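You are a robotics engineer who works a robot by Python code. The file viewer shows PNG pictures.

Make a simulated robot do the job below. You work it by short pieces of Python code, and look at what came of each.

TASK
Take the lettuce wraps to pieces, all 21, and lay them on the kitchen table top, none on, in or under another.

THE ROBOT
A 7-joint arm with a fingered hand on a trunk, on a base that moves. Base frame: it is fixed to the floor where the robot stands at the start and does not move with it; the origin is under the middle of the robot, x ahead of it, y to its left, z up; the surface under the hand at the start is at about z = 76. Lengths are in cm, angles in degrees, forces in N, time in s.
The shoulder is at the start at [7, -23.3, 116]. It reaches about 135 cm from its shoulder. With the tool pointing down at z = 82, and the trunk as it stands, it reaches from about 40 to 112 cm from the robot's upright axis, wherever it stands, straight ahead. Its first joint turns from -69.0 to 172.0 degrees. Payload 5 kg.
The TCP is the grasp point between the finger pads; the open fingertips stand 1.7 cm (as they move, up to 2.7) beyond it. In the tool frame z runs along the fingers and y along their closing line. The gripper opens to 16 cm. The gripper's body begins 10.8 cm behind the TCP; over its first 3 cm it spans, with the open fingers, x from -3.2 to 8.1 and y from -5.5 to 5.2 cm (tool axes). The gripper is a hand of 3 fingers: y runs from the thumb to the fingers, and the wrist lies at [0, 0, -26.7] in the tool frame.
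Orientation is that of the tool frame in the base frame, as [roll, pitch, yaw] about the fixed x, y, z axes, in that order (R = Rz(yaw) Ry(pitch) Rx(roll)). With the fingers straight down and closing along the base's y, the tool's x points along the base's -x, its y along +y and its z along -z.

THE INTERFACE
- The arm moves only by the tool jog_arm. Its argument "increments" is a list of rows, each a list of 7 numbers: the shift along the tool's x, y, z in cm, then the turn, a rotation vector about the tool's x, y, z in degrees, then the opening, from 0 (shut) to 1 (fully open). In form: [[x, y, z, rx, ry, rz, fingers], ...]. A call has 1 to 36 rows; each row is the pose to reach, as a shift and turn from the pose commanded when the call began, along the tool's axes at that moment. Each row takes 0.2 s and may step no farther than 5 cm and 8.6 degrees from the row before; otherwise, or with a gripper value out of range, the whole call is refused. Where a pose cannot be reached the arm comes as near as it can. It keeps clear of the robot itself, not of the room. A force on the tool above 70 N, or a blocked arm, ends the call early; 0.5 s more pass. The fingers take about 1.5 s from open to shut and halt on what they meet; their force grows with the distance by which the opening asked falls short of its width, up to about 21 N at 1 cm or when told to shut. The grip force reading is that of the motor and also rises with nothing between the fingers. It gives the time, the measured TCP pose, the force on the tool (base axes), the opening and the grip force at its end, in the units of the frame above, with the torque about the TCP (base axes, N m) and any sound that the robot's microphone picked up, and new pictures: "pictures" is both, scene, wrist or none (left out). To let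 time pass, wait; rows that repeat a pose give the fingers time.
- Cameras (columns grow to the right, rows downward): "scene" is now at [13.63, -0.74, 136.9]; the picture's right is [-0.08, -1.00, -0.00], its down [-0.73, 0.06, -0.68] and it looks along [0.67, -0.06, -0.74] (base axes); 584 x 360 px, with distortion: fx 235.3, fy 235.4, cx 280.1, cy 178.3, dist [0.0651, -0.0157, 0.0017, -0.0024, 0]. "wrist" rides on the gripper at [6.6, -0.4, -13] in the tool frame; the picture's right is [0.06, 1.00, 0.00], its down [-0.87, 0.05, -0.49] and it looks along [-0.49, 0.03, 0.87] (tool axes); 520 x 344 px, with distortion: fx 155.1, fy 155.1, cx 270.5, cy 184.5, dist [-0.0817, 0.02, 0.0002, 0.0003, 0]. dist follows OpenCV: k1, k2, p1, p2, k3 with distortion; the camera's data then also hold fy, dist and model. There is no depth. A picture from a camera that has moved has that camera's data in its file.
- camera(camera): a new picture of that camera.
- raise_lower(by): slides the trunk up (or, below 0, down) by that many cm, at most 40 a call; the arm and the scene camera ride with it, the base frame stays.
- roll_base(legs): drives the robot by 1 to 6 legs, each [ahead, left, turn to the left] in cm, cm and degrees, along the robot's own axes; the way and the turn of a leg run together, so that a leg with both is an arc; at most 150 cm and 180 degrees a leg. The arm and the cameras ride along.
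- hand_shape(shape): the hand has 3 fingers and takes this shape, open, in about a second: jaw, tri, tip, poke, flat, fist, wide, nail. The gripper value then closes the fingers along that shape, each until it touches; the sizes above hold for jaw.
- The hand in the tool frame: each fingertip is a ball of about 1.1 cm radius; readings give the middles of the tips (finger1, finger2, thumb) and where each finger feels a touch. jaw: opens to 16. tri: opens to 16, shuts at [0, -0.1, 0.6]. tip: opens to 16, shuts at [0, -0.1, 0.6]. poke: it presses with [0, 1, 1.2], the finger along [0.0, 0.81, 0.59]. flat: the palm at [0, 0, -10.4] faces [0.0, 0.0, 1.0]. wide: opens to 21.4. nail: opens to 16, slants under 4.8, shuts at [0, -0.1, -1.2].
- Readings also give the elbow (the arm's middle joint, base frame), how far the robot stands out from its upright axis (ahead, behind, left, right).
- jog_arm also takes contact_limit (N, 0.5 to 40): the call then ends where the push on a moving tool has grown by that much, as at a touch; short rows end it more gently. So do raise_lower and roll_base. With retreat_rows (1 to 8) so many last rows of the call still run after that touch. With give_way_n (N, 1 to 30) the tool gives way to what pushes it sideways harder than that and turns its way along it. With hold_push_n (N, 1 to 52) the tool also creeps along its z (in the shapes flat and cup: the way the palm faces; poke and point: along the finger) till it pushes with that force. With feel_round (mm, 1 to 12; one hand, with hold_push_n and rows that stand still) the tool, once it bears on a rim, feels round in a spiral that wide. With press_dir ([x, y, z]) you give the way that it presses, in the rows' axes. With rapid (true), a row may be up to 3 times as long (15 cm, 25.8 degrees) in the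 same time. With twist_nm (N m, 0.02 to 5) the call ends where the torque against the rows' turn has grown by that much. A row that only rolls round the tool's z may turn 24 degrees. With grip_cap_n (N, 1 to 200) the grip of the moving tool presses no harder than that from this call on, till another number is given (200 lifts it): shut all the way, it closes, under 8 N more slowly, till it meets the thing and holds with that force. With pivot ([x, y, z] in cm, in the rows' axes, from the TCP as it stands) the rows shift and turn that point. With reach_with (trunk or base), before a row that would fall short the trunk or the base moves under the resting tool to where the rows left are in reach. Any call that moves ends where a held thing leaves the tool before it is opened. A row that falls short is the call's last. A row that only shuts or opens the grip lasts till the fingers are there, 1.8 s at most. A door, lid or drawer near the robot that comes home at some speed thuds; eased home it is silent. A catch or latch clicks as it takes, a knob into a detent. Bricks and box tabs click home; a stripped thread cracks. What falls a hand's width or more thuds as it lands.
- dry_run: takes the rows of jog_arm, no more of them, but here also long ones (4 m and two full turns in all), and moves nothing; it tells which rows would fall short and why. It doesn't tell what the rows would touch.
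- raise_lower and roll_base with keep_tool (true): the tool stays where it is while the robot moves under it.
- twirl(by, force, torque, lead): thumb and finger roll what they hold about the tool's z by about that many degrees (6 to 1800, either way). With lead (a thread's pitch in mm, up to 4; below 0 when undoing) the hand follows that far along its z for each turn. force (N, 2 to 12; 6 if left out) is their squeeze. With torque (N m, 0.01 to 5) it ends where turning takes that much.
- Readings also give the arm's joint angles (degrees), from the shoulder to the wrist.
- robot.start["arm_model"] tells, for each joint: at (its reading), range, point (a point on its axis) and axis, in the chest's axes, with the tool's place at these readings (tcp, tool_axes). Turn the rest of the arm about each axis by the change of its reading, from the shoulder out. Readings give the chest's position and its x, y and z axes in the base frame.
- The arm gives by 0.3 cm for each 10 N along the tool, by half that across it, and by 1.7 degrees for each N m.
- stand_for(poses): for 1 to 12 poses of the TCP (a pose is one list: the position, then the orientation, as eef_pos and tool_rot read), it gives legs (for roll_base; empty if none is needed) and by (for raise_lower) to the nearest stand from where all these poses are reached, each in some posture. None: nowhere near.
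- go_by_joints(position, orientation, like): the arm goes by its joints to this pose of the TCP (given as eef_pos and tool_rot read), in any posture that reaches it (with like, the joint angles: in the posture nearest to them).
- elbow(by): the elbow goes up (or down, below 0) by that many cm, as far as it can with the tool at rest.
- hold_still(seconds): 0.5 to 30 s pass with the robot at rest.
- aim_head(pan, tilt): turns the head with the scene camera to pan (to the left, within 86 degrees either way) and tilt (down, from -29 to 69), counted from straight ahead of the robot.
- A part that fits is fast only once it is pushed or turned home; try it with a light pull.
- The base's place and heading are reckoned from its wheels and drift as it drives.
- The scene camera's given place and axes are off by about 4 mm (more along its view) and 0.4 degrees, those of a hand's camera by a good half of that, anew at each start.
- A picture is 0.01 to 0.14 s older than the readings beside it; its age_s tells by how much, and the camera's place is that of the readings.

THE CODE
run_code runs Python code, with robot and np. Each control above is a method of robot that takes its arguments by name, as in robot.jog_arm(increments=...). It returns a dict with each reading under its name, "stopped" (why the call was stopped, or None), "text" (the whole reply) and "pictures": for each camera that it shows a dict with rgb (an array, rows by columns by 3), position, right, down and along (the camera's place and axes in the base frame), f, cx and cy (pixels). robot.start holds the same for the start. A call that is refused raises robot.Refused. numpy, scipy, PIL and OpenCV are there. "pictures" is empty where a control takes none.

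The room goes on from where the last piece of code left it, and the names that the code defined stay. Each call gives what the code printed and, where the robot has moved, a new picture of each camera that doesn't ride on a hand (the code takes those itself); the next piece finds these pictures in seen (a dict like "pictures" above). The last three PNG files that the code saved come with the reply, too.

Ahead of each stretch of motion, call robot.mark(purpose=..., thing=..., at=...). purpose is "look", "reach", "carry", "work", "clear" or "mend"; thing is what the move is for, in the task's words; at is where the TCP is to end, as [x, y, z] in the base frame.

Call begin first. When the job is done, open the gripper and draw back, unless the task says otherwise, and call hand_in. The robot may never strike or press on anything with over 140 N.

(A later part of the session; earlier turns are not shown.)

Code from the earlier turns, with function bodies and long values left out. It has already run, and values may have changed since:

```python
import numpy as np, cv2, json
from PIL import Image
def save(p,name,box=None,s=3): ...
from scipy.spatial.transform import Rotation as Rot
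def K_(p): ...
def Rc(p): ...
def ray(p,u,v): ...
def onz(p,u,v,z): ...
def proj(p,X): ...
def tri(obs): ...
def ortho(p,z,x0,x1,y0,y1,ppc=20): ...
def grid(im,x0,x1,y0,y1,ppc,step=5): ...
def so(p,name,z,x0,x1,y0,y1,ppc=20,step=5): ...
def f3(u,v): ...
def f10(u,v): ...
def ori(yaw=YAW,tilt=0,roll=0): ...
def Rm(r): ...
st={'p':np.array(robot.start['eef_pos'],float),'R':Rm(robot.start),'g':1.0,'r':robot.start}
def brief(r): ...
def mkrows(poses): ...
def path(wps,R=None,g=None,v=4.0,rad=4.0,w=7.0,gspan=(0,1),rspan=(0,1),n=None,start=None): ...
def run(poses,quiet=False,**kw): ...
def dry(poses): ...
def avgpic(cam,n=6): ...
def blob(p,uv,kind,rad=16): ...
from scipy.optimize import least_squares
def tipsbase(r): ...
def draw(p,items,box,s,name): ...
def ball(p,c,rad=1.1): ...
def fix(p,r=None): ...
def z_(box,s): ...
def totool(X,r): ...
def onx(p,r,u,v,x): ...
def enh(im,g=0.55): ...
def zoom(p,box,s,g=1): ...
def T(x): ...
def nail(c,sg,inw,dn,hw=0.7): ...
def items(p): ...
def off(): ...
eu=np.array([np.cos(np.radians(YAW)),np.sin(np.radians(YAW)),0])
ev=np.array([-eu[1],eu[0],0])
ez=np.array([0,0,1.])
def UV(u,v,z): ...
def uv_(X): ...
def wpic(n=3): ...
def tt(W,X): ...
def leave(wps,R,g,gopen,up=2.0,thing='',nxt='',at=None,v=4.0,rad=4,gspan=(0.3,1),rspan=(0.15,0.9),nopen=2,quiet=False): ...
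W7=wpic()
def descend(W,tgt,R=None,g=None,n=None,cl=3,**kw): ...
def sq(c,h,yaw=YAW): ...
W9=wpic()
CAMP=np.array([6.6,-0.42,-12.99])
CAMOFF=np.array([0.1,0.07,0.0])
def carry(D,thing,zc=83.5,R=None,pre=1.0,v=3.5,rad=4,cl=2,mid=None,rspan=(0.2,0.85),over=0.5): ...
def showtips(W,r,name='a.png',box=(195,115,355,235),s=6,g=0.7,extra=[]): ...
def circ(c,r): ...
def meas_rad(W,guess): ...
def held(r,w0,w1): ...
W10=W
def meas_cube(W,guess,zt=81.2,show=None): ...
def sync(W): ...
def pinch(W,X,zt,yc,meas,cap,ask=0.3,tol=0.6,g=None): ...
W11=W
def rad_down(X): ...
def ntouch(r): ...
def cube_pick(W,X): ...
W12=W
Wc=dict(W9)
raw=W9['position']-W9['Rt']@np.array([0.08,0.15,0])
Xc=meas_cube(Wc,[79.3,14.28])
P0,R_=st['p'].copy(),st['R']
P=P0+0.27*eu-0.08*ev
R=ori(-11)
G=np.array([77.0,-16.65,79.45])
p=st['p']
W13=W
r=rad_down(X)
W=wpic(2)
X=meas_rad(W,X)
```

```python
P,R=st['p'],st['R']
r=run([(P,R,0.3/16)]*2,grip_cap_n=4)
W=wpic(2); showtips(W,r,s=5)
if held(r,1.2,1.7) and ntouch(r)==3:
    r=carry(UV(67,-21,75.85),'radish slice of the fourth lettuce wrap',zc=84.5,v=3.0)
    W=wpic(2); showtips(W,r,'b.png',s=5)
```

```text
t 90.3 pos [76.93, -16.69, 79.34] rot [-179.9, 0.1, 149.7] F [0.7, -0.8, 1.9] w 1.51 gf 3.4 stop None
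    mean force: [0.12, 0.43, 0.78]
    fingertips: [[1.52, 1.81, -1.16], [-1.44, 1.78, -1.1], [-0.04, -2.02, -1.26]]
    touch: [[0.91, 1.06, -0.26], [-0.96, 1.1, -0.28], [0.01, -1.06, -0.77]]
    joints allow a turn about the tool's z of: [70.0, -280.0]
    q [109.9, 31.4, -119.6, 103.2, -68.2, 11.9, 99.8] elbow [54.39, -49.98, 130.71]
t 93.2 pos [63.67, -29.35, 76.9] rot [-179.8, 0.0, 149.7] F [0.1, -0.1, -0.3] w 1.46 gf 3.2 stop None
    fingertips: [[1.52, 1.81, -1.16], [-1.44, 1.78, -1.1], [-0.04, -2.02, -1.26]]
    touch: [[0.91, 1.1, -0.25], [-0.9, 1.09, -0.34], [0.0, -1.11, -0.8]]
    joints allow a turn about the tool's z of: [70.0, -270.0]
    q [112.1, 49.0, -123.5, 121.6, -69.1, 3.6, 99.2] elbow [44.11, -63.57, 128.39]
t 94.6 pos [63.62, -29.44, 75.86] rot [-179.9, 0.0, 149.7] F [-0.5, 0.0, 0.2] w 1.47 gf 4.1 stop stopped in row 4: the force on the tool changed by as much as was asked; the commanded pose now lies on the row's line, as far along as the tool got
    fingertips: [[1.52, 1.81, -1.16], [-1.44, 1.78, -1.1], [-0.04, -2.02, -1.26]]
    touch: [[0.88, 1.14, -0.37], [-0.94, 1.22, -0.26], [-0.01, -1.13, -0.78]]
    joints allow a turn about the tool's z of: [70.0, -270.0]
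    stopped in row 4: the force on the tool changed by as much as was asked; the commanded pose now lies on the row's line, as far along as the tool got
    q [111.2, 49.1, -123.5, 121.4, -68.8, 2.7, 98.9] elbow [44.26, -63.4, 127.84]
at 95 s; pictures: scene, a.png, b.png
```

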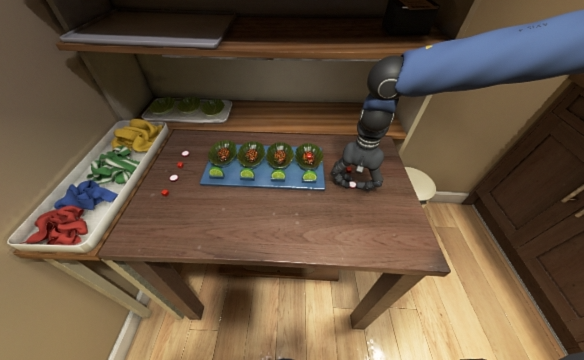

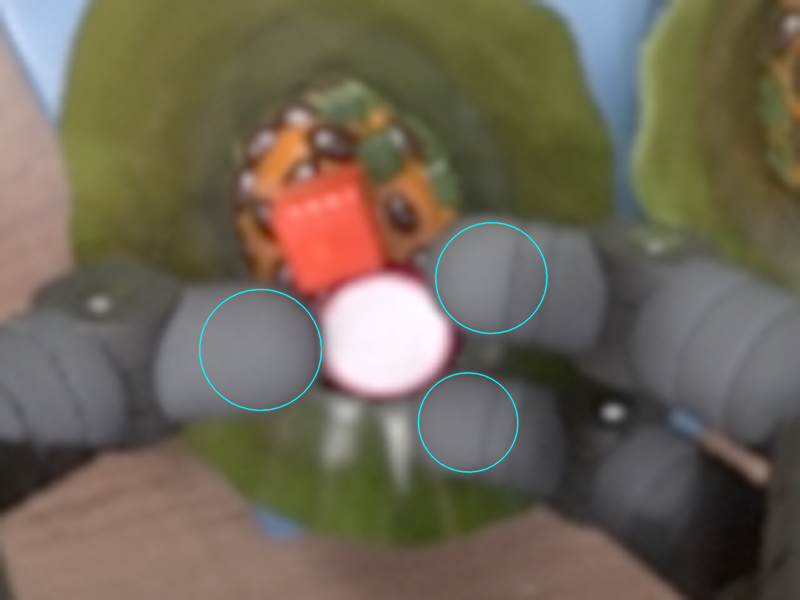

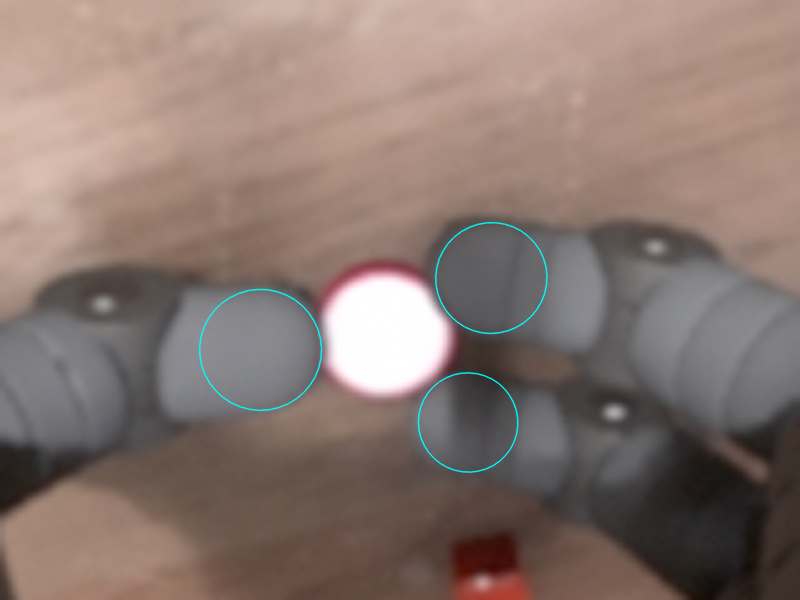

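```python
def cube_pick(W,X):
    b=0.27*eu-0.05*ev
    tgt=np.r_[(X+b)[:2],79.52]
    r=run(path([tgt],None,n=4),contact_limit=2.5)
    W2=wpic(2); X2=meas_cube(W2,X)
    e=X2+b-W2['tcp']; e[2]=0; print('error left',np.round(e,2),'z',W2['tcp'][2])
    assert np.linalg.norm(e)<0.6
    P=st['p']+e; R=st['R']
    return run([(P,R,2.2/16),(P,R,0.2/16),(P,R,0.2/16)],grip_cap_n=3)
G=np.array([74.9,-16.4,79.52]); p=st['p']
r=leave([np.r_[p[:2],85],G+[0,0,5.3],G+[0,0,3]],ori(),2.6,2.8,thing='radish slice of the fourth lettuce wrap',nxt='red cube of the fourth lettuce wrap',at=G)
W=wpic(); print('settled',W['tcp'],'cmd',st['p']); W14=W
X=meas_cube(W,G)
save(W,'c.png',s=2.5)
r=cube_pick(W,X)
W=wpic(2); showtips(W,r,'a.png',s=5)
if held(r,0.8,1.2) and ntouch(r)==3:
    r=carry(UV(60.5,-21,75.95),'red cube of the fourth lettuce wrap',zc=84.5,v=3.2)
    W=wpic(2); showtips(W,r,'b.png',s=5)
```

```text
t 98.1 pos [74.88, -16.35, 82.62] rot [-179.8, -0.1, 172.7] F [0.5, 0.7, 0.4] w 2.63 gf 0.0 stop None
    fingertips: [[1.52, 2.3, -1.23], [-1.49, 2.37, -1.18], [0.0, -2.55, -1.28]]
    joints allow a turn about the tool's z of: [90.0, -260.0]
    q [112.5, 32.2, -119.0, 106.6, -69.2, 13.3, 79.3] elbow [53.68, -50.78, 132.93]
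settled [ 74.86718091 -16.35058453  82.67467119] cmd [ 74.9  -16.4   82.52]
cube [ 74.59 -16.46  81.2 ] width 1.69 len 1.93
t 99.7 pos [75.05, -16.43, 79.57] rot [-179.8, 0.0, 172.7] F [0.4, 0.8, -0.8] w 2.63 gf 0.1 stop None
    fingertips: [[1.52, 2.3, -1.23], [-1.49, 2.37, -1.18], [0.0, -2.55, -1.28]]
    joints allow a turn about the tool's z of: [90.0, -260.0]
    q [110.1, 32.3, -119.4, 106.1, -68.1, 10.9, 79.0] elbow [53.95, -50.21, 130.7]
cube [ 74.47 -16.3   81.2 ] width 1.55 len 1.96
error left [-0.24 -0.03  0.  ] z 79.66673012735423
t 101.3 pos [74.7, -16.55, 79.57] rot [-179.9, 0.0, 172.7] F [0.3, 0.6, 0.7] w 0.95 gf 2.4 stop None
    mean force: [0.12, 0.0, 0.45]
    fingertips: [[1.53, 1.38, -1.23], [-1.51, 1.4, -1.24], [-0.05, -1.8, -1.33]]
    touch: [[0.92, 0.74, -0.77], [-0.73, 0.8, -1.26], [0.09, -0.84, -1.31]]
    joints allow a turn about the tool's z of: [90.0, -260.0]
    q [110.1, 32.4, -119.4, 106.5, -68.1, 10.8, 79.2] elbow [53.69, -50.52, 130.91]
t 104.5 pos [57.44, -28.47, 77.07] rot [-179.9, 0.0, 172.7] F [0.1, -0.3, 0.6] w 0.93 gf 3.7 stop None
    fingertips: [[1.49, 1.42, -1.11], [-1.48, 1.31, -1.18], [-0.05, -1.8, -1.33]]
    touch: [[0.97, 0.72, -0.86], [-0.74, 0.89, -1.21], [0.11, -0.79, -1.25]]
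    joints allow a turn about the tool's z of: [90.0, -250.0]
    q [113.8, 51.0, -124.2, 130.1, -69.3, 1.4, 82.4] elbow [42.3, -64.78, 128.84]
t 105.9 pos [57.31, -28.53, 75.97] rot [-179.9, 0.0, 172.7] F [-0.2, -1.2, -0.3] w 0.94 gf 3.0 stop stopped in row 4: the force on the tool changed by as much as was asked; the commanded pose now lies on the row's line, as far along as the tool got
    fingertips: [[1.49, 1.42, -1.11], [-1.48, 1.31, -1.18], [-0.05, -1.8, -1.44]]
    touch: [[0.91, 0.69, -0.83], [-0.61, 0.89, -1.2], [0.08, -0.8, -1.38]]
    joints allow a turn about the tool's z of: [90.0, -250.0]
    stopped in row 4: the force on the tool changed by as much as was asked; the commanded pose now lies on the row's line, as far along as the tool got
    q [112.6, 50.9, -124.3, 129.8, -68.9, 0.3, 82.1] elbow [42.65, -65.0, 128.06]
at 106 s; pictures: scene, c.png, a.png, b.png
```

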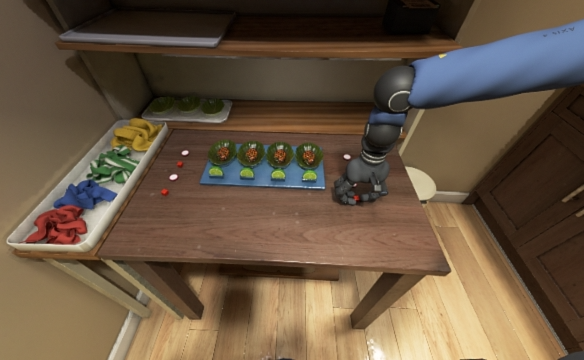

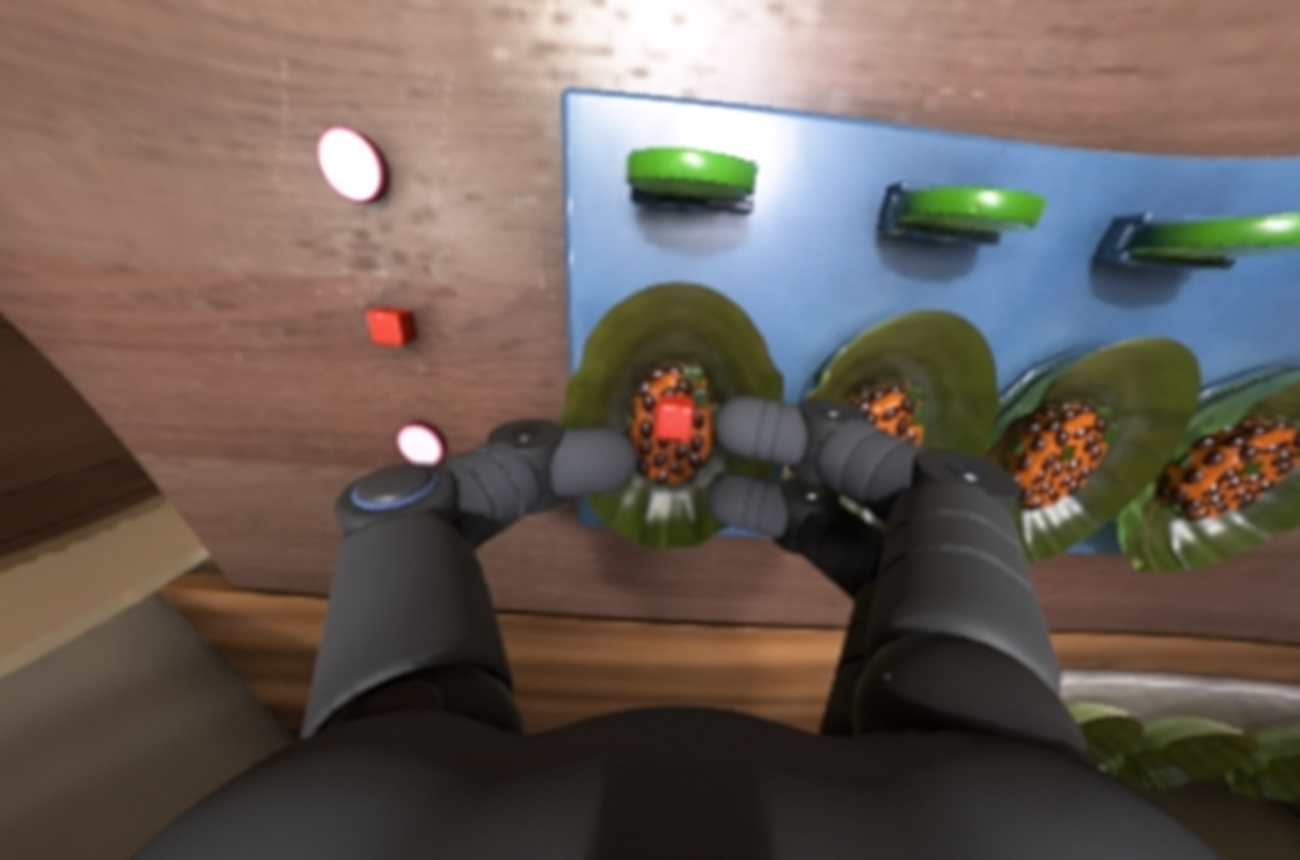

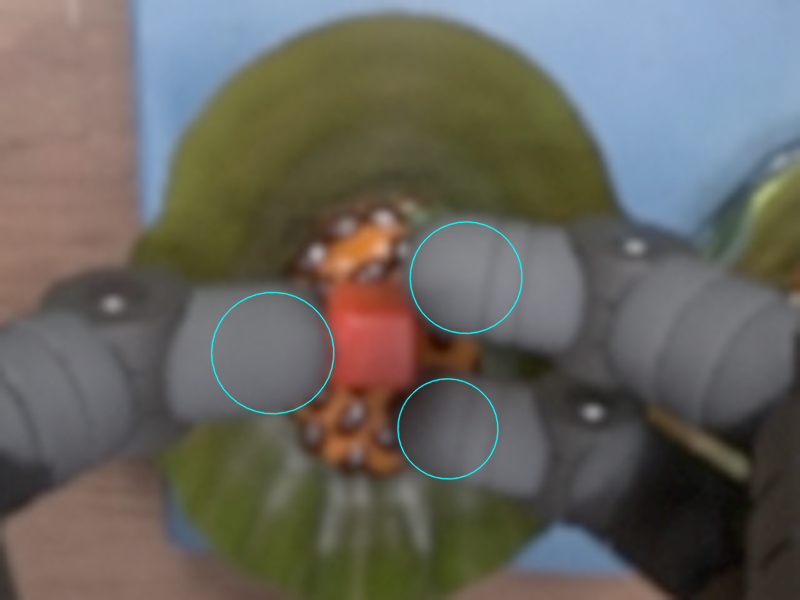

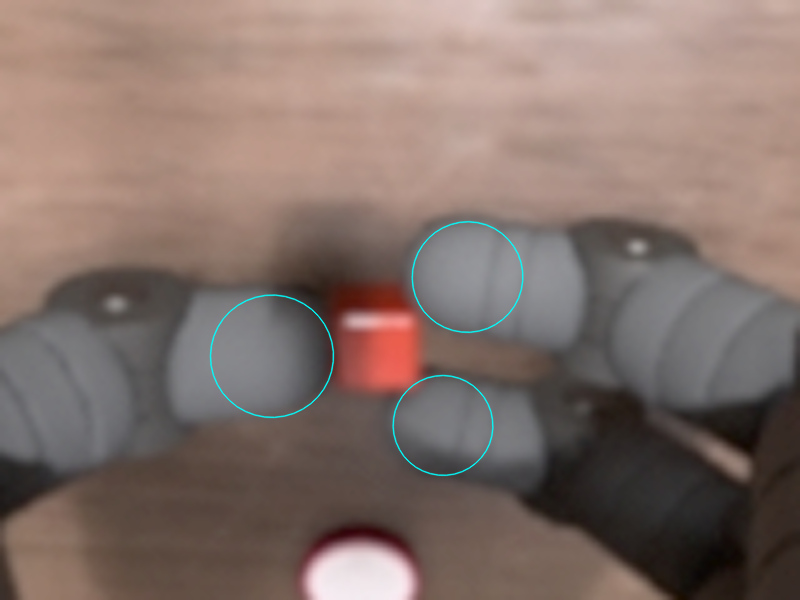

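```python
def disc_pts(c,r,t,n=60):
    a=np.linspace(0,2*np.pi,n,endpoint=False)[:,None]; ring=c+r*(np.cos(a)*ev+np.sin(a)*ez)
    return np.vstack([ring+t/2*eu,ring-t/2*eu])
def green_contour(W,uv,rad=45):
    u,v=int(uv[0]),int(uv[1]); u0,v0=max(0,u-rad),max(0,v-25); s=6
    c=cv2.resize(W['rgb'][v0:v+25,u0:u+rad].astype(np.float32),None,fx=s,fy=s,interpolation=cv2.INTER_CUBIC)
    m=(c[...,1]-c[...,2]>12).astype(np.uint8); m=cv2.morphologyEx(m,cv2.MORPH_OPEN,np.ones((7,7),np.uint8))
    n,lab,s_,cen=cv2.connectedComponentsWithStats(m); q=(np.array(uv)-[u0,v0])*s
    i=1+np.argmin([np.linalg.norm(cen[j]-q)+1000*(s_[j,4]<2000) for j in range(1,n)])
    cn=max(cv2.findContours((lab==i).astype(np.uint8),cv2.RETR_EXTERNAL,cv2.CHAIN_APPROX_NONE)[0],key=len)[:,0]
    return (cn+.5)/s-.5+[u0,v0]
def sil_res(W,cn,c,r,t):
    h=cv2.convexHull(proj(W,disc_pts(c,r,t)).astype(np.float32))
    return np.array([cv2.pointPolygonTest(h,(float(a),float(b)),True) for a,b in cn])
LV=[24.45,14.15,3.85,-6.45]
views={0:[W7,W10],1:[W7,W10,W12],2:[W10,W12,W14,W11],3:[W12,W14,W13,W11]}
LIME={}
for i in range(4):
    c0=UV(68.1,LV[i],79.8); data=[]
    for Wv in views[i]:
        cn=green_contour(Wv,proj(Wv,c0+[0,0,1])[0])[::6]
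        # keep the parts of the outline that belong to the upper half
        zs=[]
        keep=[k for k,q in enumerate(cn) if np.linalg.norm(proj(Wv,disc_pts(c0,2.1,0.8))-q,axis=1).argmin()%60 in list(range(0,33))+[57,58,59]]
        data.append((Wv,cn[keep]))
    f=lambda x:np.concatenate([sil_res(Wv,cn,UV(*x[:3]),x[3],x[4]) for Wv,cn in data])
    s=least_squares(f,[68.1,LV[i],79.8,2.1,0.8],loss='soft_l1',f_scale=0.5,diff_step=None,x_scale=0.1,jac=lambda x:np.array([(f(x+d)-f(x-d))/0.04 for d in np.eye(5)*0.02]).T)
    LIME[i]=s.x; print(i,np.round(s.x,2),np.round(np.std(s.fun),2))
def box(c,a,b,z): return np.array([c*[1,1,0]+i*a*eu+j*b*ev+z*ez for i,j in [(1,1),(1,-1),(-1,-1),(-1,1)]])
ims=[]
for Wv,i in [(W14,3),(W14,2),(W13,2),(W10,3)]:
    x=LIME[i]; c=UV(*x[:3]); d=disc_pts(c,x[3],x[4]); uv=proj(Wv,c)[0].astype(int); u0=max(0,uv[0]-45); v0=max(0,uv[1]-25)
    ims.append(draw(dict(Wv,rgb=enh(Wv['rgb'],0.6)),[(d[:60],(255,255,0)),(d[60:],(255,255,0)),(box(c,0.8,2.4,76.8),(255,0,0)),(box(c,0.8,2.4,78.2),(255,0,255))],(u0,v0,u0+90,v0+55),8,None))
Image.fromarray(np.vstack([np.hstack(ims[:2]),np.hstack(ims[2:])])).save('a.png')
```

```text
0 [67.77 24.47 78.76  2.32  0.65] 0.54
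1 [67.72 13.91 79.16  2.2   0.84] 1.05
2 [67.51  3.62 79.56  2.16  0.85] 1.08
3 [67.13 -7.61 79.49  3.11  0.27] 7.11
at 106 s; pictures: a.png
```

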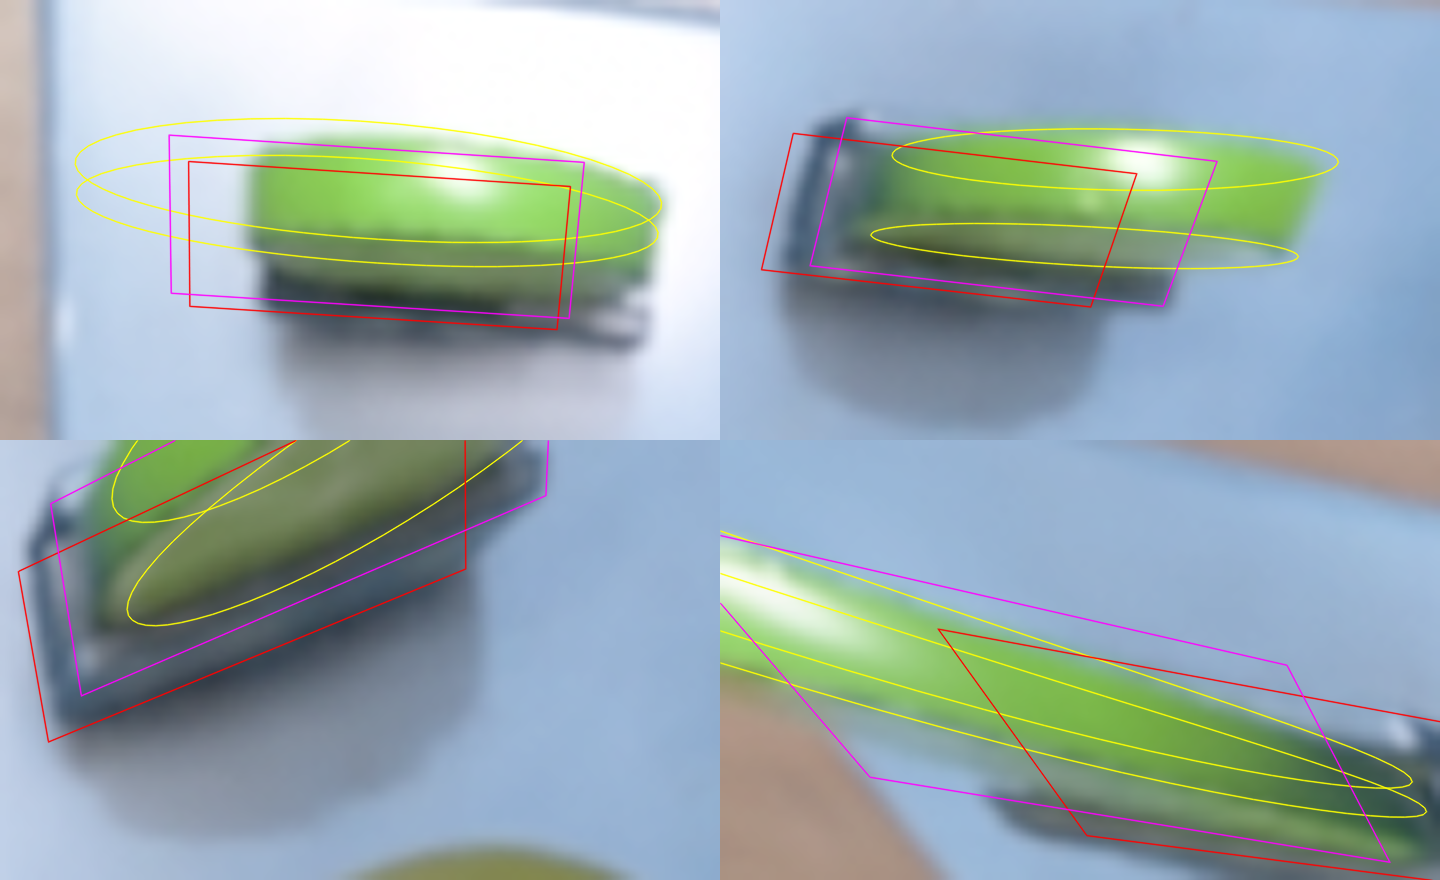

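```python
def ell(c,a,b,z,n=50):
    t=np.linspace(0,2*np.pi,n)[:,None]; return c*[1,1,0]+a*np.cos(t)*eu+b*np.sin(t)*ev+z*ez
print(uv_(np.array([81.5,13.9,0])),uv_(np.array([79.9,3.75,0])),uv_(np.array([78.4,-6.45,0])),uv_(np.array([76.9,-16.6,0])))
CV=[24.2,13.9,3.6,-6.7]
ims=[]
for Wv,i in [(W13,2),(W13,1),(W14,1),(W11,0)]:
    c=UV(77.6,CV[i],79); uv=proj(Wv,c)[0].astype(int); u0=min(520-120,max(0,uv[0]-60)); v0=max(0,uv[1]-65)
    it=[(ell(c,6.2,4.7,80.0),(255,255,0)),(ell(c,2.7,1.7,79.6),(0,255,255)),(ell(c,3.0,2.0,77.2),(255,0,255)),(ell(c,3.9,2.9,77.2),(255,255,255))]
    ims.append(draw(dict(Wv,rgb=enh(Wv['rgb'],0.6)),it,(u0,v0,u0+120,v0+120),6,None))
Image.fromarray(np.vstack([np.hstack(ims[:2]),np.hstack(ims[2:])])).save('a.png')
def ori2(lean=0,yaw=82.7):
    # lean>0: hand body toward the robot (about the table's width axis)
    return Rot.from_rotvec(-np.radians(lean)*ev).as_matrix()@ori(yaw)
for P,l in [(UV(67.7,-6.5,80.6),0),(UV(67.7,24.3,80.6),0),(UV(57,-6.5,79),45),(UV(57,4,79),45),(UV(57,14,79),45),(UV(57,24,79),45),(UV(52,-6.5,79),45),(UV(52,24,79),45)]:
    print(uv_(P),l,end=' '); dry([(UV(67.7,-6.5,84),ori2(0),0.2),(P,ori2(l),0.2)])
```

```text
[79.07 24.14  0.  ] [78.78 13.87  0.  ] [78.58  3.56  0.  ] [78.39 -6.69  0.  ]
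[67.7 -6.5 80.6] 0 every row is in reach
fingertips at the last pose, as now bent (base frame): [[64.8, -16.3, 81.7], [65.3, -13.3, 81.8], [68.2, -15.2, 82.0]]
[67.7 24.3 80.6] 0 every row is in reach
fingertips at the last pose, as now bent (base frame): [[68.7, 14.3, 81.6], [69.2, 17.3, 81.7], [72.1, 15.4, 81.9]]
[57.  -6.5 79. ] 45 would fall short: row 2 (row 2: joint 4 at its end (1 is at the shoulder); short by 3.3 cm and 13.0 degrees; the last pose is in reach with the trunk moved by 10.0 cm; with reach_with the robot looks for a place from which the rows are in reach)
fingertips at the last pose, as now bent (base frame): [[53.9, -14.9, 78.7], [54.2, -11.9, 78.9], [56.1, -13.6, 81.2]]
[57.  4. 79.] 45 every row is in reach
fingertips at the last pose, as now bent (base frame): [[55.2, -4.4, 78.7], [55.6, -1.5, 78.9], [57.4, -3.2, 81.2]]
[57. 14. 79.] 45 every row is in reach
fingertips at the last pose, as now bent (base frame): [[56.5, 5.5, 78.7], [56.8, 8.4, 78.9], [58.7, 6.7, 81.2]]
[57. 24. 79.] 45 every row is in reach
fingertips at the last pose, as now bent (base frame): [[57.7, 15.4, 78.7], [58.1, 18.4, 78.9], [60.0, 16.6, 81.2]]
[52.  -6.5 79. ] 45 would fall short: row 2 (row 2: joint 4 at its end (1 is at the shoulder); short by 6.7 cm and 20.0 degrees; the last pose is in reach with the trunk moved by 15.0 cm; with reach_with the robot looks for a place from which the rows are in reach)
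fingertips at the last pose, as now bent (base frame): [[48.9, -14.2, 78.7], [49.3, -11.3, 78.9], [51.1, -13.0, 81.2]]
[52. 24. 79.] 45 would fall short: row 2 (row 2: joint 2, 5 at its end (1 is at the shoulder); short by 0.5 cm and 1.0 degrees; the last pose is in reach with the trunk moved by -5.0 cm; with reach_with the robot looks for a place from which the rows are in reach)
fingertips at the last pose, as now bent (base frame): [[52.8, 16.0, 78.7], [53.2, 19.0, 78.9], [55.0, 17.3, 81.2]]
at 106 s; pictures: scene, a.png
```

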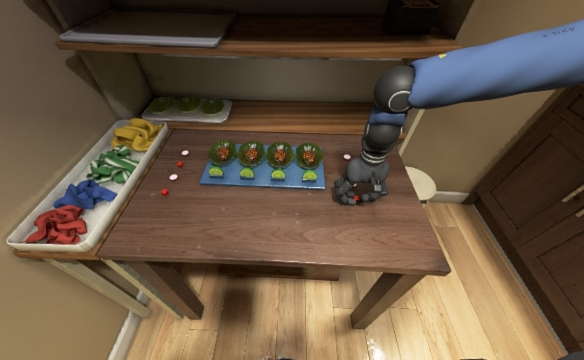

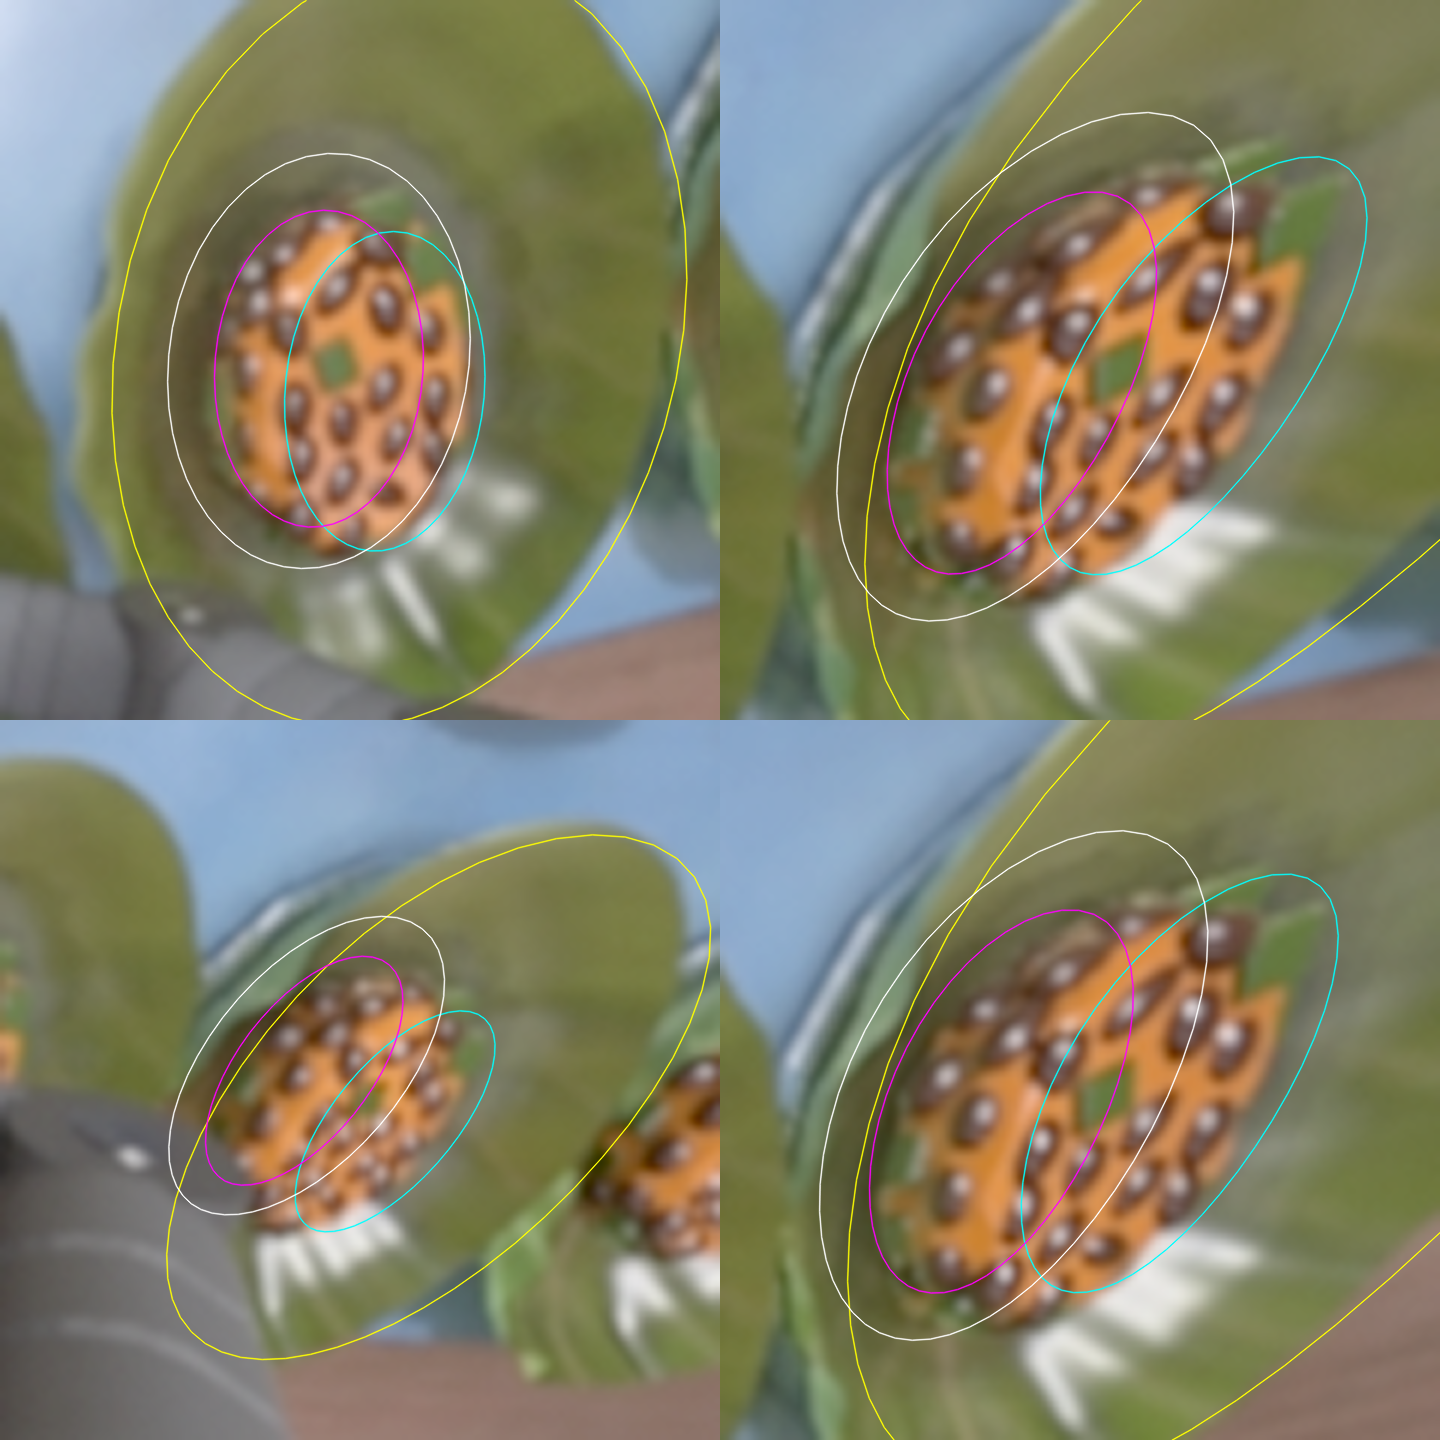

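```python
PY=81.7
for P,l in [(UV(58.5,2,78.8),40),(UV(58.5,24.5,78.8),40),(UV(55.5,2,78.8),40),(UV(55.5,24.5,78.8),40)]:
    print(uv_(P),l,end=' '); dry([(UV(67.7,-6.5,84),ori2(0),0.2),(P,ori2(l),0.2)])
LG=[UV(67.77,24.4,80.4),UV(67.7,14.0,80.4),UV(67.5,3.65,80.4),UV(67.3,-6.65,80.4)]
p=st['p'].copy(); R=st['R']
robot.mark(purpose='clear',thing='red cube of the fourth lettuce wrap',at=list(p+[0,0,9]))
run([(p,R,2.6/16)]+path([p+[0,0,9]],start=(p,R,2.6/16)),quiet=True)
robot.mark(purpose='reach',thing='lime wheel of the fourth lettuce wrap',at=list(LG[3]))
r=robot.hand_shape(shape='tip'); st['g']=1.0
r=run(path([LG[3]+[0,0,6],LG[3]+[0,0,4]],ori(PY),2.0/16,gspan=(0,0.6),w=8.2))
W=wpic(); print('settled',W['tcp'],'cmd',st['p']); W15=W
save(W,'a.png',s=2.5)
c=LG[3]*[1,1,0]+[0,0,79.2]
def disc_pts(c,r,t,n=60,yaw=PY-90):
    a_=np.array([np.cos(np.radians(yaw)),np.sin(np.radians(yaw)),0]); b_=np.array([-a_[1],a_[0],0])
    a=np.linspace(0,2*np.pi,n,endpoint=False)[:,None]; ring=c+r*(np.cos(a)*b_+np.sin(a)*ez)
    return np.vstack([ring+t/2*a_,ring-t/2*a_])
d=disc_pts(c,2.2,0.8)
showtips(W,r,'b.png',box=(200,90,340,220),s=8,extra=[(d[:60],(255,255,0)),(d[60:],(255,255,0))])
```

```text
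[58.5  2.  78.8] 40 every row is in reach
fingertips at the last pose, as now bent (base frame): [[56.4, -6.6, 78.7], [56.8, -3.6, 78.8], [58.8, -5.4, 81.0]]
[58.5 24.5 78.8] 40 every row is in reach
fingertips at the last pose, as now bent (base frame): [[59.3, 15.7, 78.7], [59.7, 18.7, 78.8], [61.7, 16.9, 81.0]]
[55.5  2.  78.8] 40 would fall short: row 2 (row 2: joint 4, 5 at its end (1 is at the shoulder); short by 0.9 cm and 2.0 degrees; the last pose is in reach with the trunk moved by 5.0 cm; with reach_with the robot looks for a place from which the rows are in reach)
fingertips at the last pose, as now bent (base frame): [[53.4, -6.2, 78.7], [53.8, -3.3, 78.8], [55.9, -5.0, 81.0]]
[55.5 24.5 78.8] 40 every row is in reach
fingertips at the last pose, as now bent (base frame): [[56.3, 16.1, 78.7], [56.7, 19.1, 78.8], [58.7, 17.3, 81.0]]
t 113.1 pos [66.01, -15.13, 84.31] rot [-179.9, -0.2, -98.3] F [0.7, -0.6, 0.5] w 2.05 gf 0.2 stop None
    fingertips: [[1.48, 2.04, 0.63], [-1.51, 2.0, 0.57], [-0.06, -2.22, 0.48]]
    joints allow a turn about the tool's z of: [170.0, -170.0]
    q [117.4, 33.9, -120.4, 119.4, -67.1, 12.5, 0.4] elbow [50.83, -51.8, 136.05]
settled [ 66.21523219 -15.11504581  84.31599962] cmd [ 65.90951634 -15.1475462   84.4       ]
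at 113 s; pictures: scene, a.png, b.png
```

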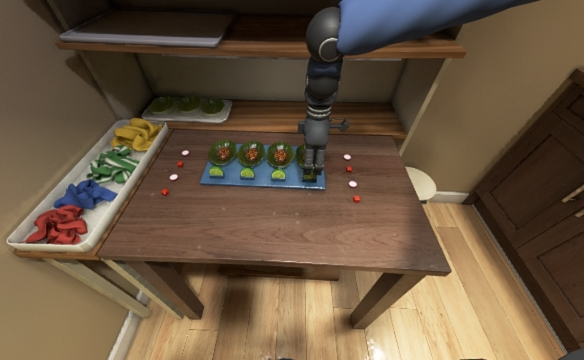

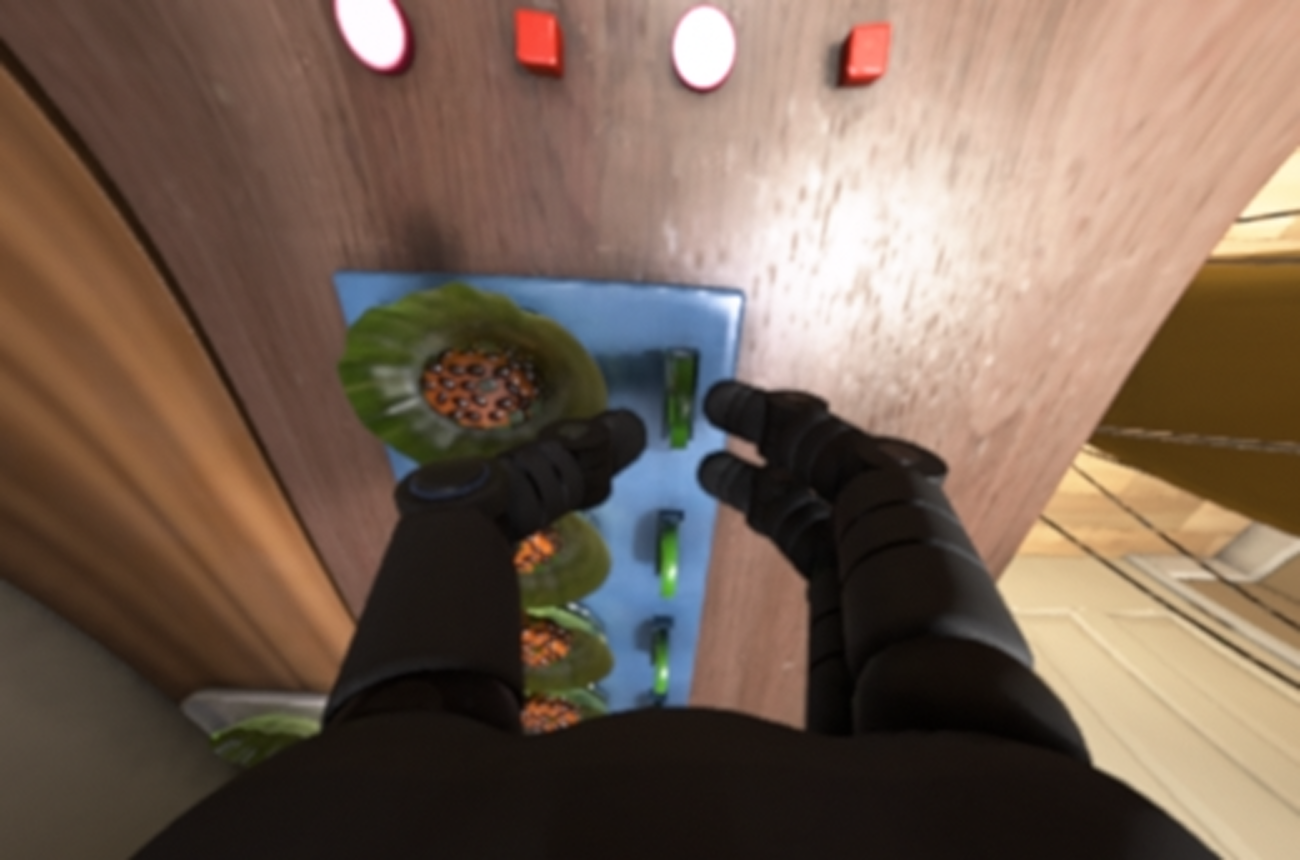

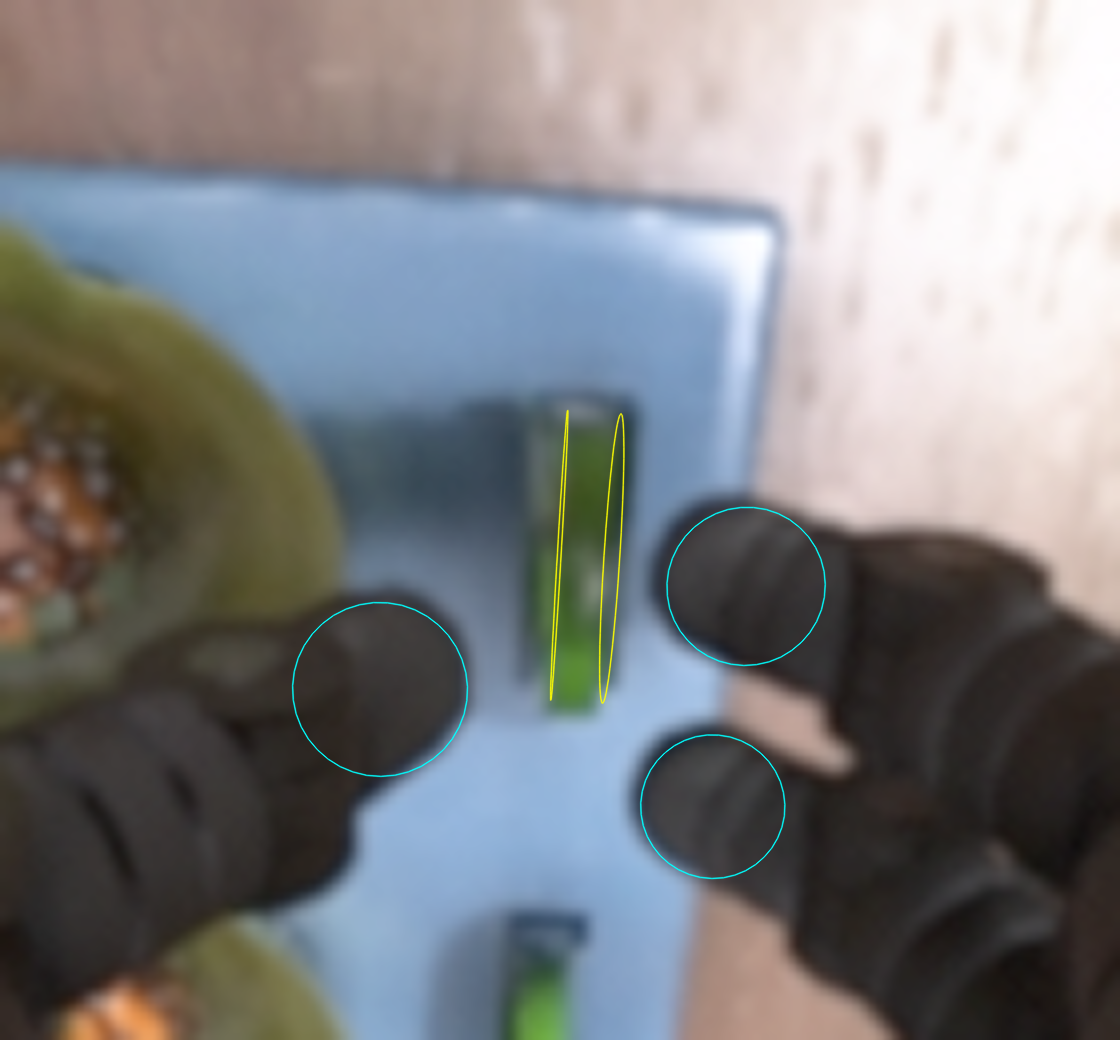

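```python
def meas_lime(W,c):
    c=np.r_[c[:2],79.2]; s=8
    uv=proj(W,disc_pts(c,2.2,0.8)); vb=uv[:,1].max(); uc=uv[uv[:,1]>vb-6,0].mean()
    u0,v0=int(uc-11),int(vb-16)
    im=cv2.resize(W['rgb'][v0:v0+26,u0:u0+22].astype(np.float32),None,fx=s,fy=s,interpolation=cv2.INTER_CUBIC)
    q=(im[...,1]-im[...,2])/(im[...,1]+im[...,2]+20); m=cv2.morphologyEx((q>0.1).astype(np.uint8),cv2.MORPH_OPEN,np.ones((9,9),np.uint8))
    n,lab,s_,cen=cv2.connectedComponentsWithStats(m); i=1+np.argmax(s_[1:,4]); rr,cc=np.nonzero(lab==i)
    vb_o=(rr.max()+1)/s-.5+v0; uc_o=(cc[rr>rr.max()-6*s].mean()+.5)/s-.5+u0
    def f(x):
        uv=proj(W,disc_pts(np.r_[x,79.2],2.2,0.8,n=240)); vb=uv[:,1].max(); k=uv[:,1]>vb-6
        return np.array([uv[k,0].mean()-uc_o,vb-vb_o])
    x=c[:2].copy()
    for _ in range(4):
        J=np.array([(f(x+d)-f(x-d))/0.2 for d in np.eye(2)*0.1]).T; x-=np.linalg.solve(J,f(x))
    X=np.r_[x,79.2]; print('lime',uv_(X),'tool',np.round(tt(W,X),2)); return X
def lime_pick(W,X):
    yc=-0.05
    tgt=np.r_[X[:2],80.4]-yc*st['R'][:,1]
    r=run(path([tgt],None,n=5),contact_limit=2.5)
    assert r['stopped'] is None
    W2=wpic(2); X2=meas_lime(W2,X); st['W']=W2
    e=X2-yc*st['R'][:,1]-W2['tcp']; e[2]=0; print('error left',np.round(e,2),'z',W2['tcp'][2])
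    assert np.linalg.norm(e)<0.6
    P=st['p']+e; R=st['R']
    return run([(P,R,1.6/16),(P,R,0.0),(P,R,0.0)],grip_cap_n=4)
X=meas_lime(W,LG[3])
r=lime_pick(W,X)
W=wpic(2); W16=W; r16=r; d=disc_pts(X,2.2,0.8)
showtips(W,r,'b.png',box=(180,110,380,240),s=7,g=0.55,extra=[(d[:60],(255,255,0)),(d[60:],(255,255,0))])
```

```text
lime [67.36 -6.49 79.2 ] tool [-0.1   0.24  5.12]
t 115.1 pos [66.08, -14.81, 80.46] rot [180.0, -0.2, -98.3] F [0.3, 0.2, 0.5] w 2.02 gf 0.0 stop None
    fingertips: [[1.48, 2.04, 0.63], [-1.51, 2.0, 0.57], [-0.06, -2.22, 0.48]]
    touch: [-, -, [0.1, -3.48, 0.58]]
    joints allow a turn about the tool's z of: [170.0, -170.0]
    q [114.5, 33.1, -121.6, 118.9, -65.4, 9.4, 0.5] elbow [52.41, -51.16, 133.87]
lime [67.06 -6.5  79.2 ] tool [0.13 0.2  1.3 ]
error left [-0.27 -0.1   0.  ] z 80.49852667061239
t 116.7 pos [65.9, -14.95, 80.44] rot [180.0, -0.2, -98.3] F [-0.1, 0.0, -0.2] w 0.43 gf 4.1 stop None
    mean force: [-0.03, 0.15, 0.47]
    fingertips: [[1.48, 1.16, 0.6], [-1.54, 1.4, 0.55], [0.0, -1.45, 0.5]]
    touch: [[1.5, 0.35, 0.56], [-1.56, 0.38, 0.57], [0.0, -0.42, 0.52]]
    joints allow a turn about the tool's z of: [170.0, -170.0]
    q [114.6, 33.3, -121.5, 119.2, -65.5, 9.3, 0.7] elbow [51.99, -51.45, 134.12]
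at 117 s; pictures: scene, b.png
```

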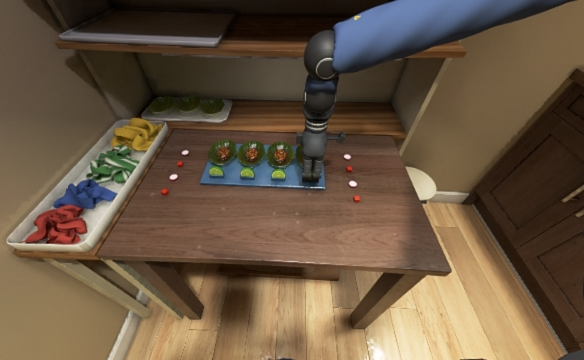

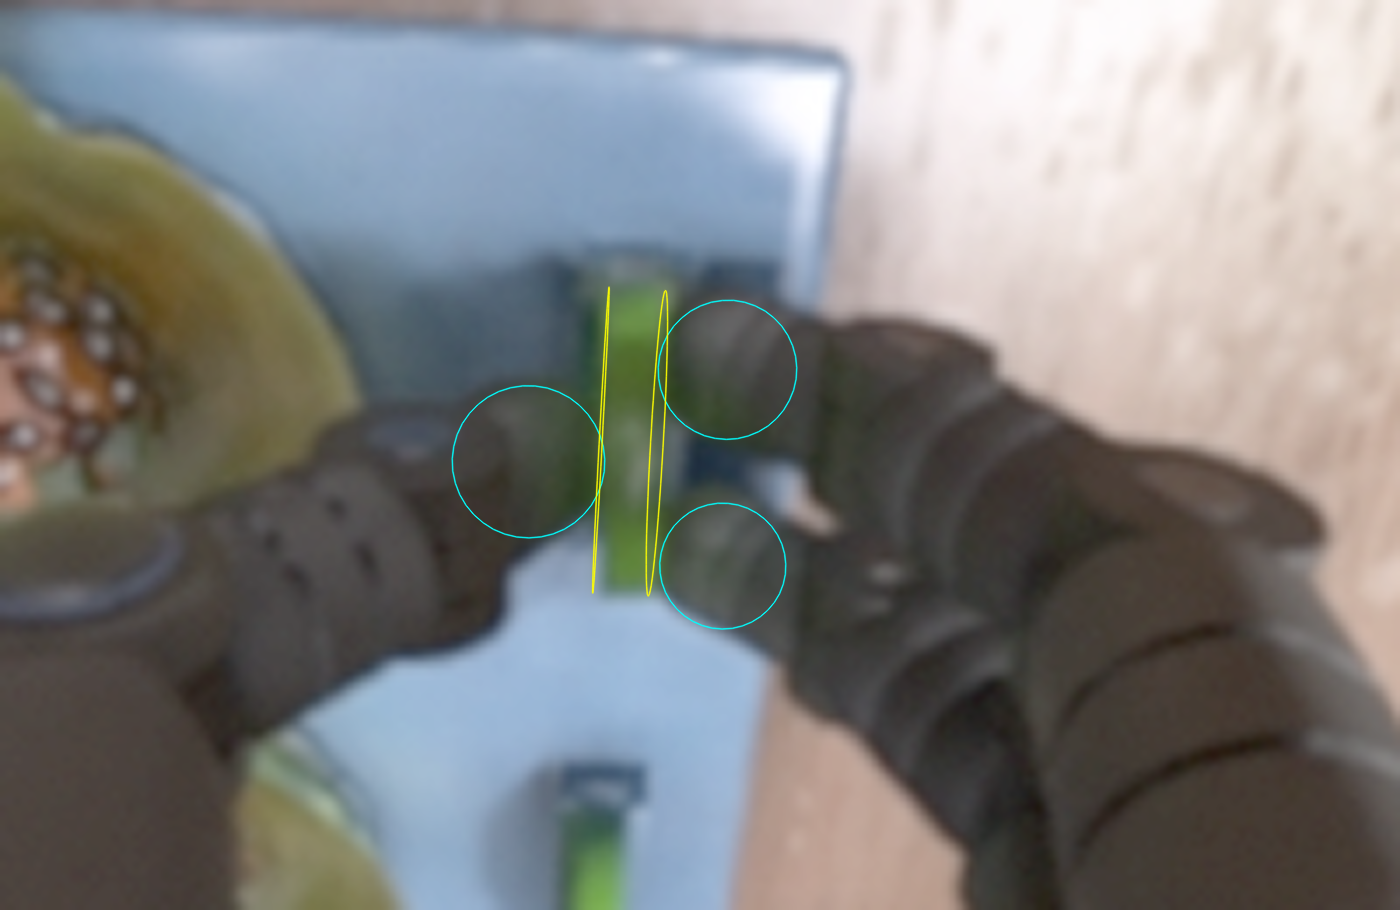

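```python
def onxW(W,u,v,x):
    o=tt(W,W['position']); d=ray(W,u,v)@W['Rt']; return o+d*(x-o[0])/d[0]
fz=z_((180,110),7)
print('dip',onxW(W,*fz(915,345),2.7),'pip',onxW(W,*fz(1215,495),2.8),'thumb dip',onxW(W,*fz(415,435),1.2))
def ori2(lean=0,yaw=PY): return ori(yaw)@Rot.from_rotvec([np.radians(lean),0,0]).as_matrix()
print(ori2(40)[:,2])
def lime_carry(v,thing,lean=40):
    D=UV(59,v,78.85); robot.mark(purpose='carry',thing=thing,at=[float(x) for x in D])
    p=st['p']
    r=run(path([p+[0,0,4.5],np.r_[D[:2],83.5],D+[0,0,1.0]],ori2(lean),rad=3,v=3.0,rspan=(0.18,0.95)))
    if r['stopped']: return r
    return run(path([D-[0,0,0.6]],n=4),contact_limit=1.5)
assert ori2(40)[0,2]>0
r=lime_carry(3.0,'lime wheel of the fourth lettuce wrap')
W=wpic(2); showtips(W,r,'b.png',box=(180,110,380,240),s=6,g=0.55)
S=avgpic('scene',3); uv=proj(S,st['p'])[0].astype(int); Image.fromarray(zoom(S,(uv[0]-50,uv[1]-50,uv[0]+50,uv[1]+40),8,0.7)).save('a.png')
```

```text
dip [ 2.7         3.02193896 -1.43399257] pip [ 2.8         4.80382404 -5.00821075] thumb dip [ 1.2        -2.63898736 -1.38100571]
[ 0.63605492 -0.09279038 -0.76604444]
t 119.4 pos [59.06, -4.18, 79.8] rot [-140.0, 0.3, -98.2] F [-0.2, -0.2, 0.3] w 0.36 gf 4.0 stop None
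    fingertips: [[1.6, 1.18, 0.69], [-1.54, 1.4, 0.55], [0.0, -1.45, 0.5]]
    touch: [[1.54, 0.29, 0.62], [-1.56, 0.48, 0.6], [-0.06, -0.44, 0.51]]
    joints allow a turn about the tool's z of: [110.0, -230.0]
    q [116.1, 0.1, -128.1, 140.6, -79.6, -33.9, 59.1] elbow [58.54, -20.49, 137.83]
t 120.8 pos [59.06, -4.25, 78.7] rot [-140.1, 0.2, -98.2] F [-0.4, 0.2, 0.3] w 0.36 gf 3.7 stop stopped in row 4: the force on the tool changed by as much as was asked; the commanded pose now lies on the row's line, as far along as the tool got
    fingertips: [[1.6, 1.18, 0.69], [-1.54, 1.4, 0.55], [-0.09, -1.33, 0.46]]
    touch: [[1.44, 0.31, 0.58], [-1.63, 0.51, 0.49], [0.05, -0.34, 0.64]]
    joints allow a turn about the tool's z of: [110.0, -230.0]
    stopped in row 4: the force on the tool changed by as much as was asked; the commanded pose now lies on the row's line, as far along as the tool got
    q [118.4, -3.8, -132.8, 140.1, -73.7, -34.9, 60.0] elbow [57.36, -16.77, 139.76]
at 121 s; pictures: scene, b.png, a.png
```

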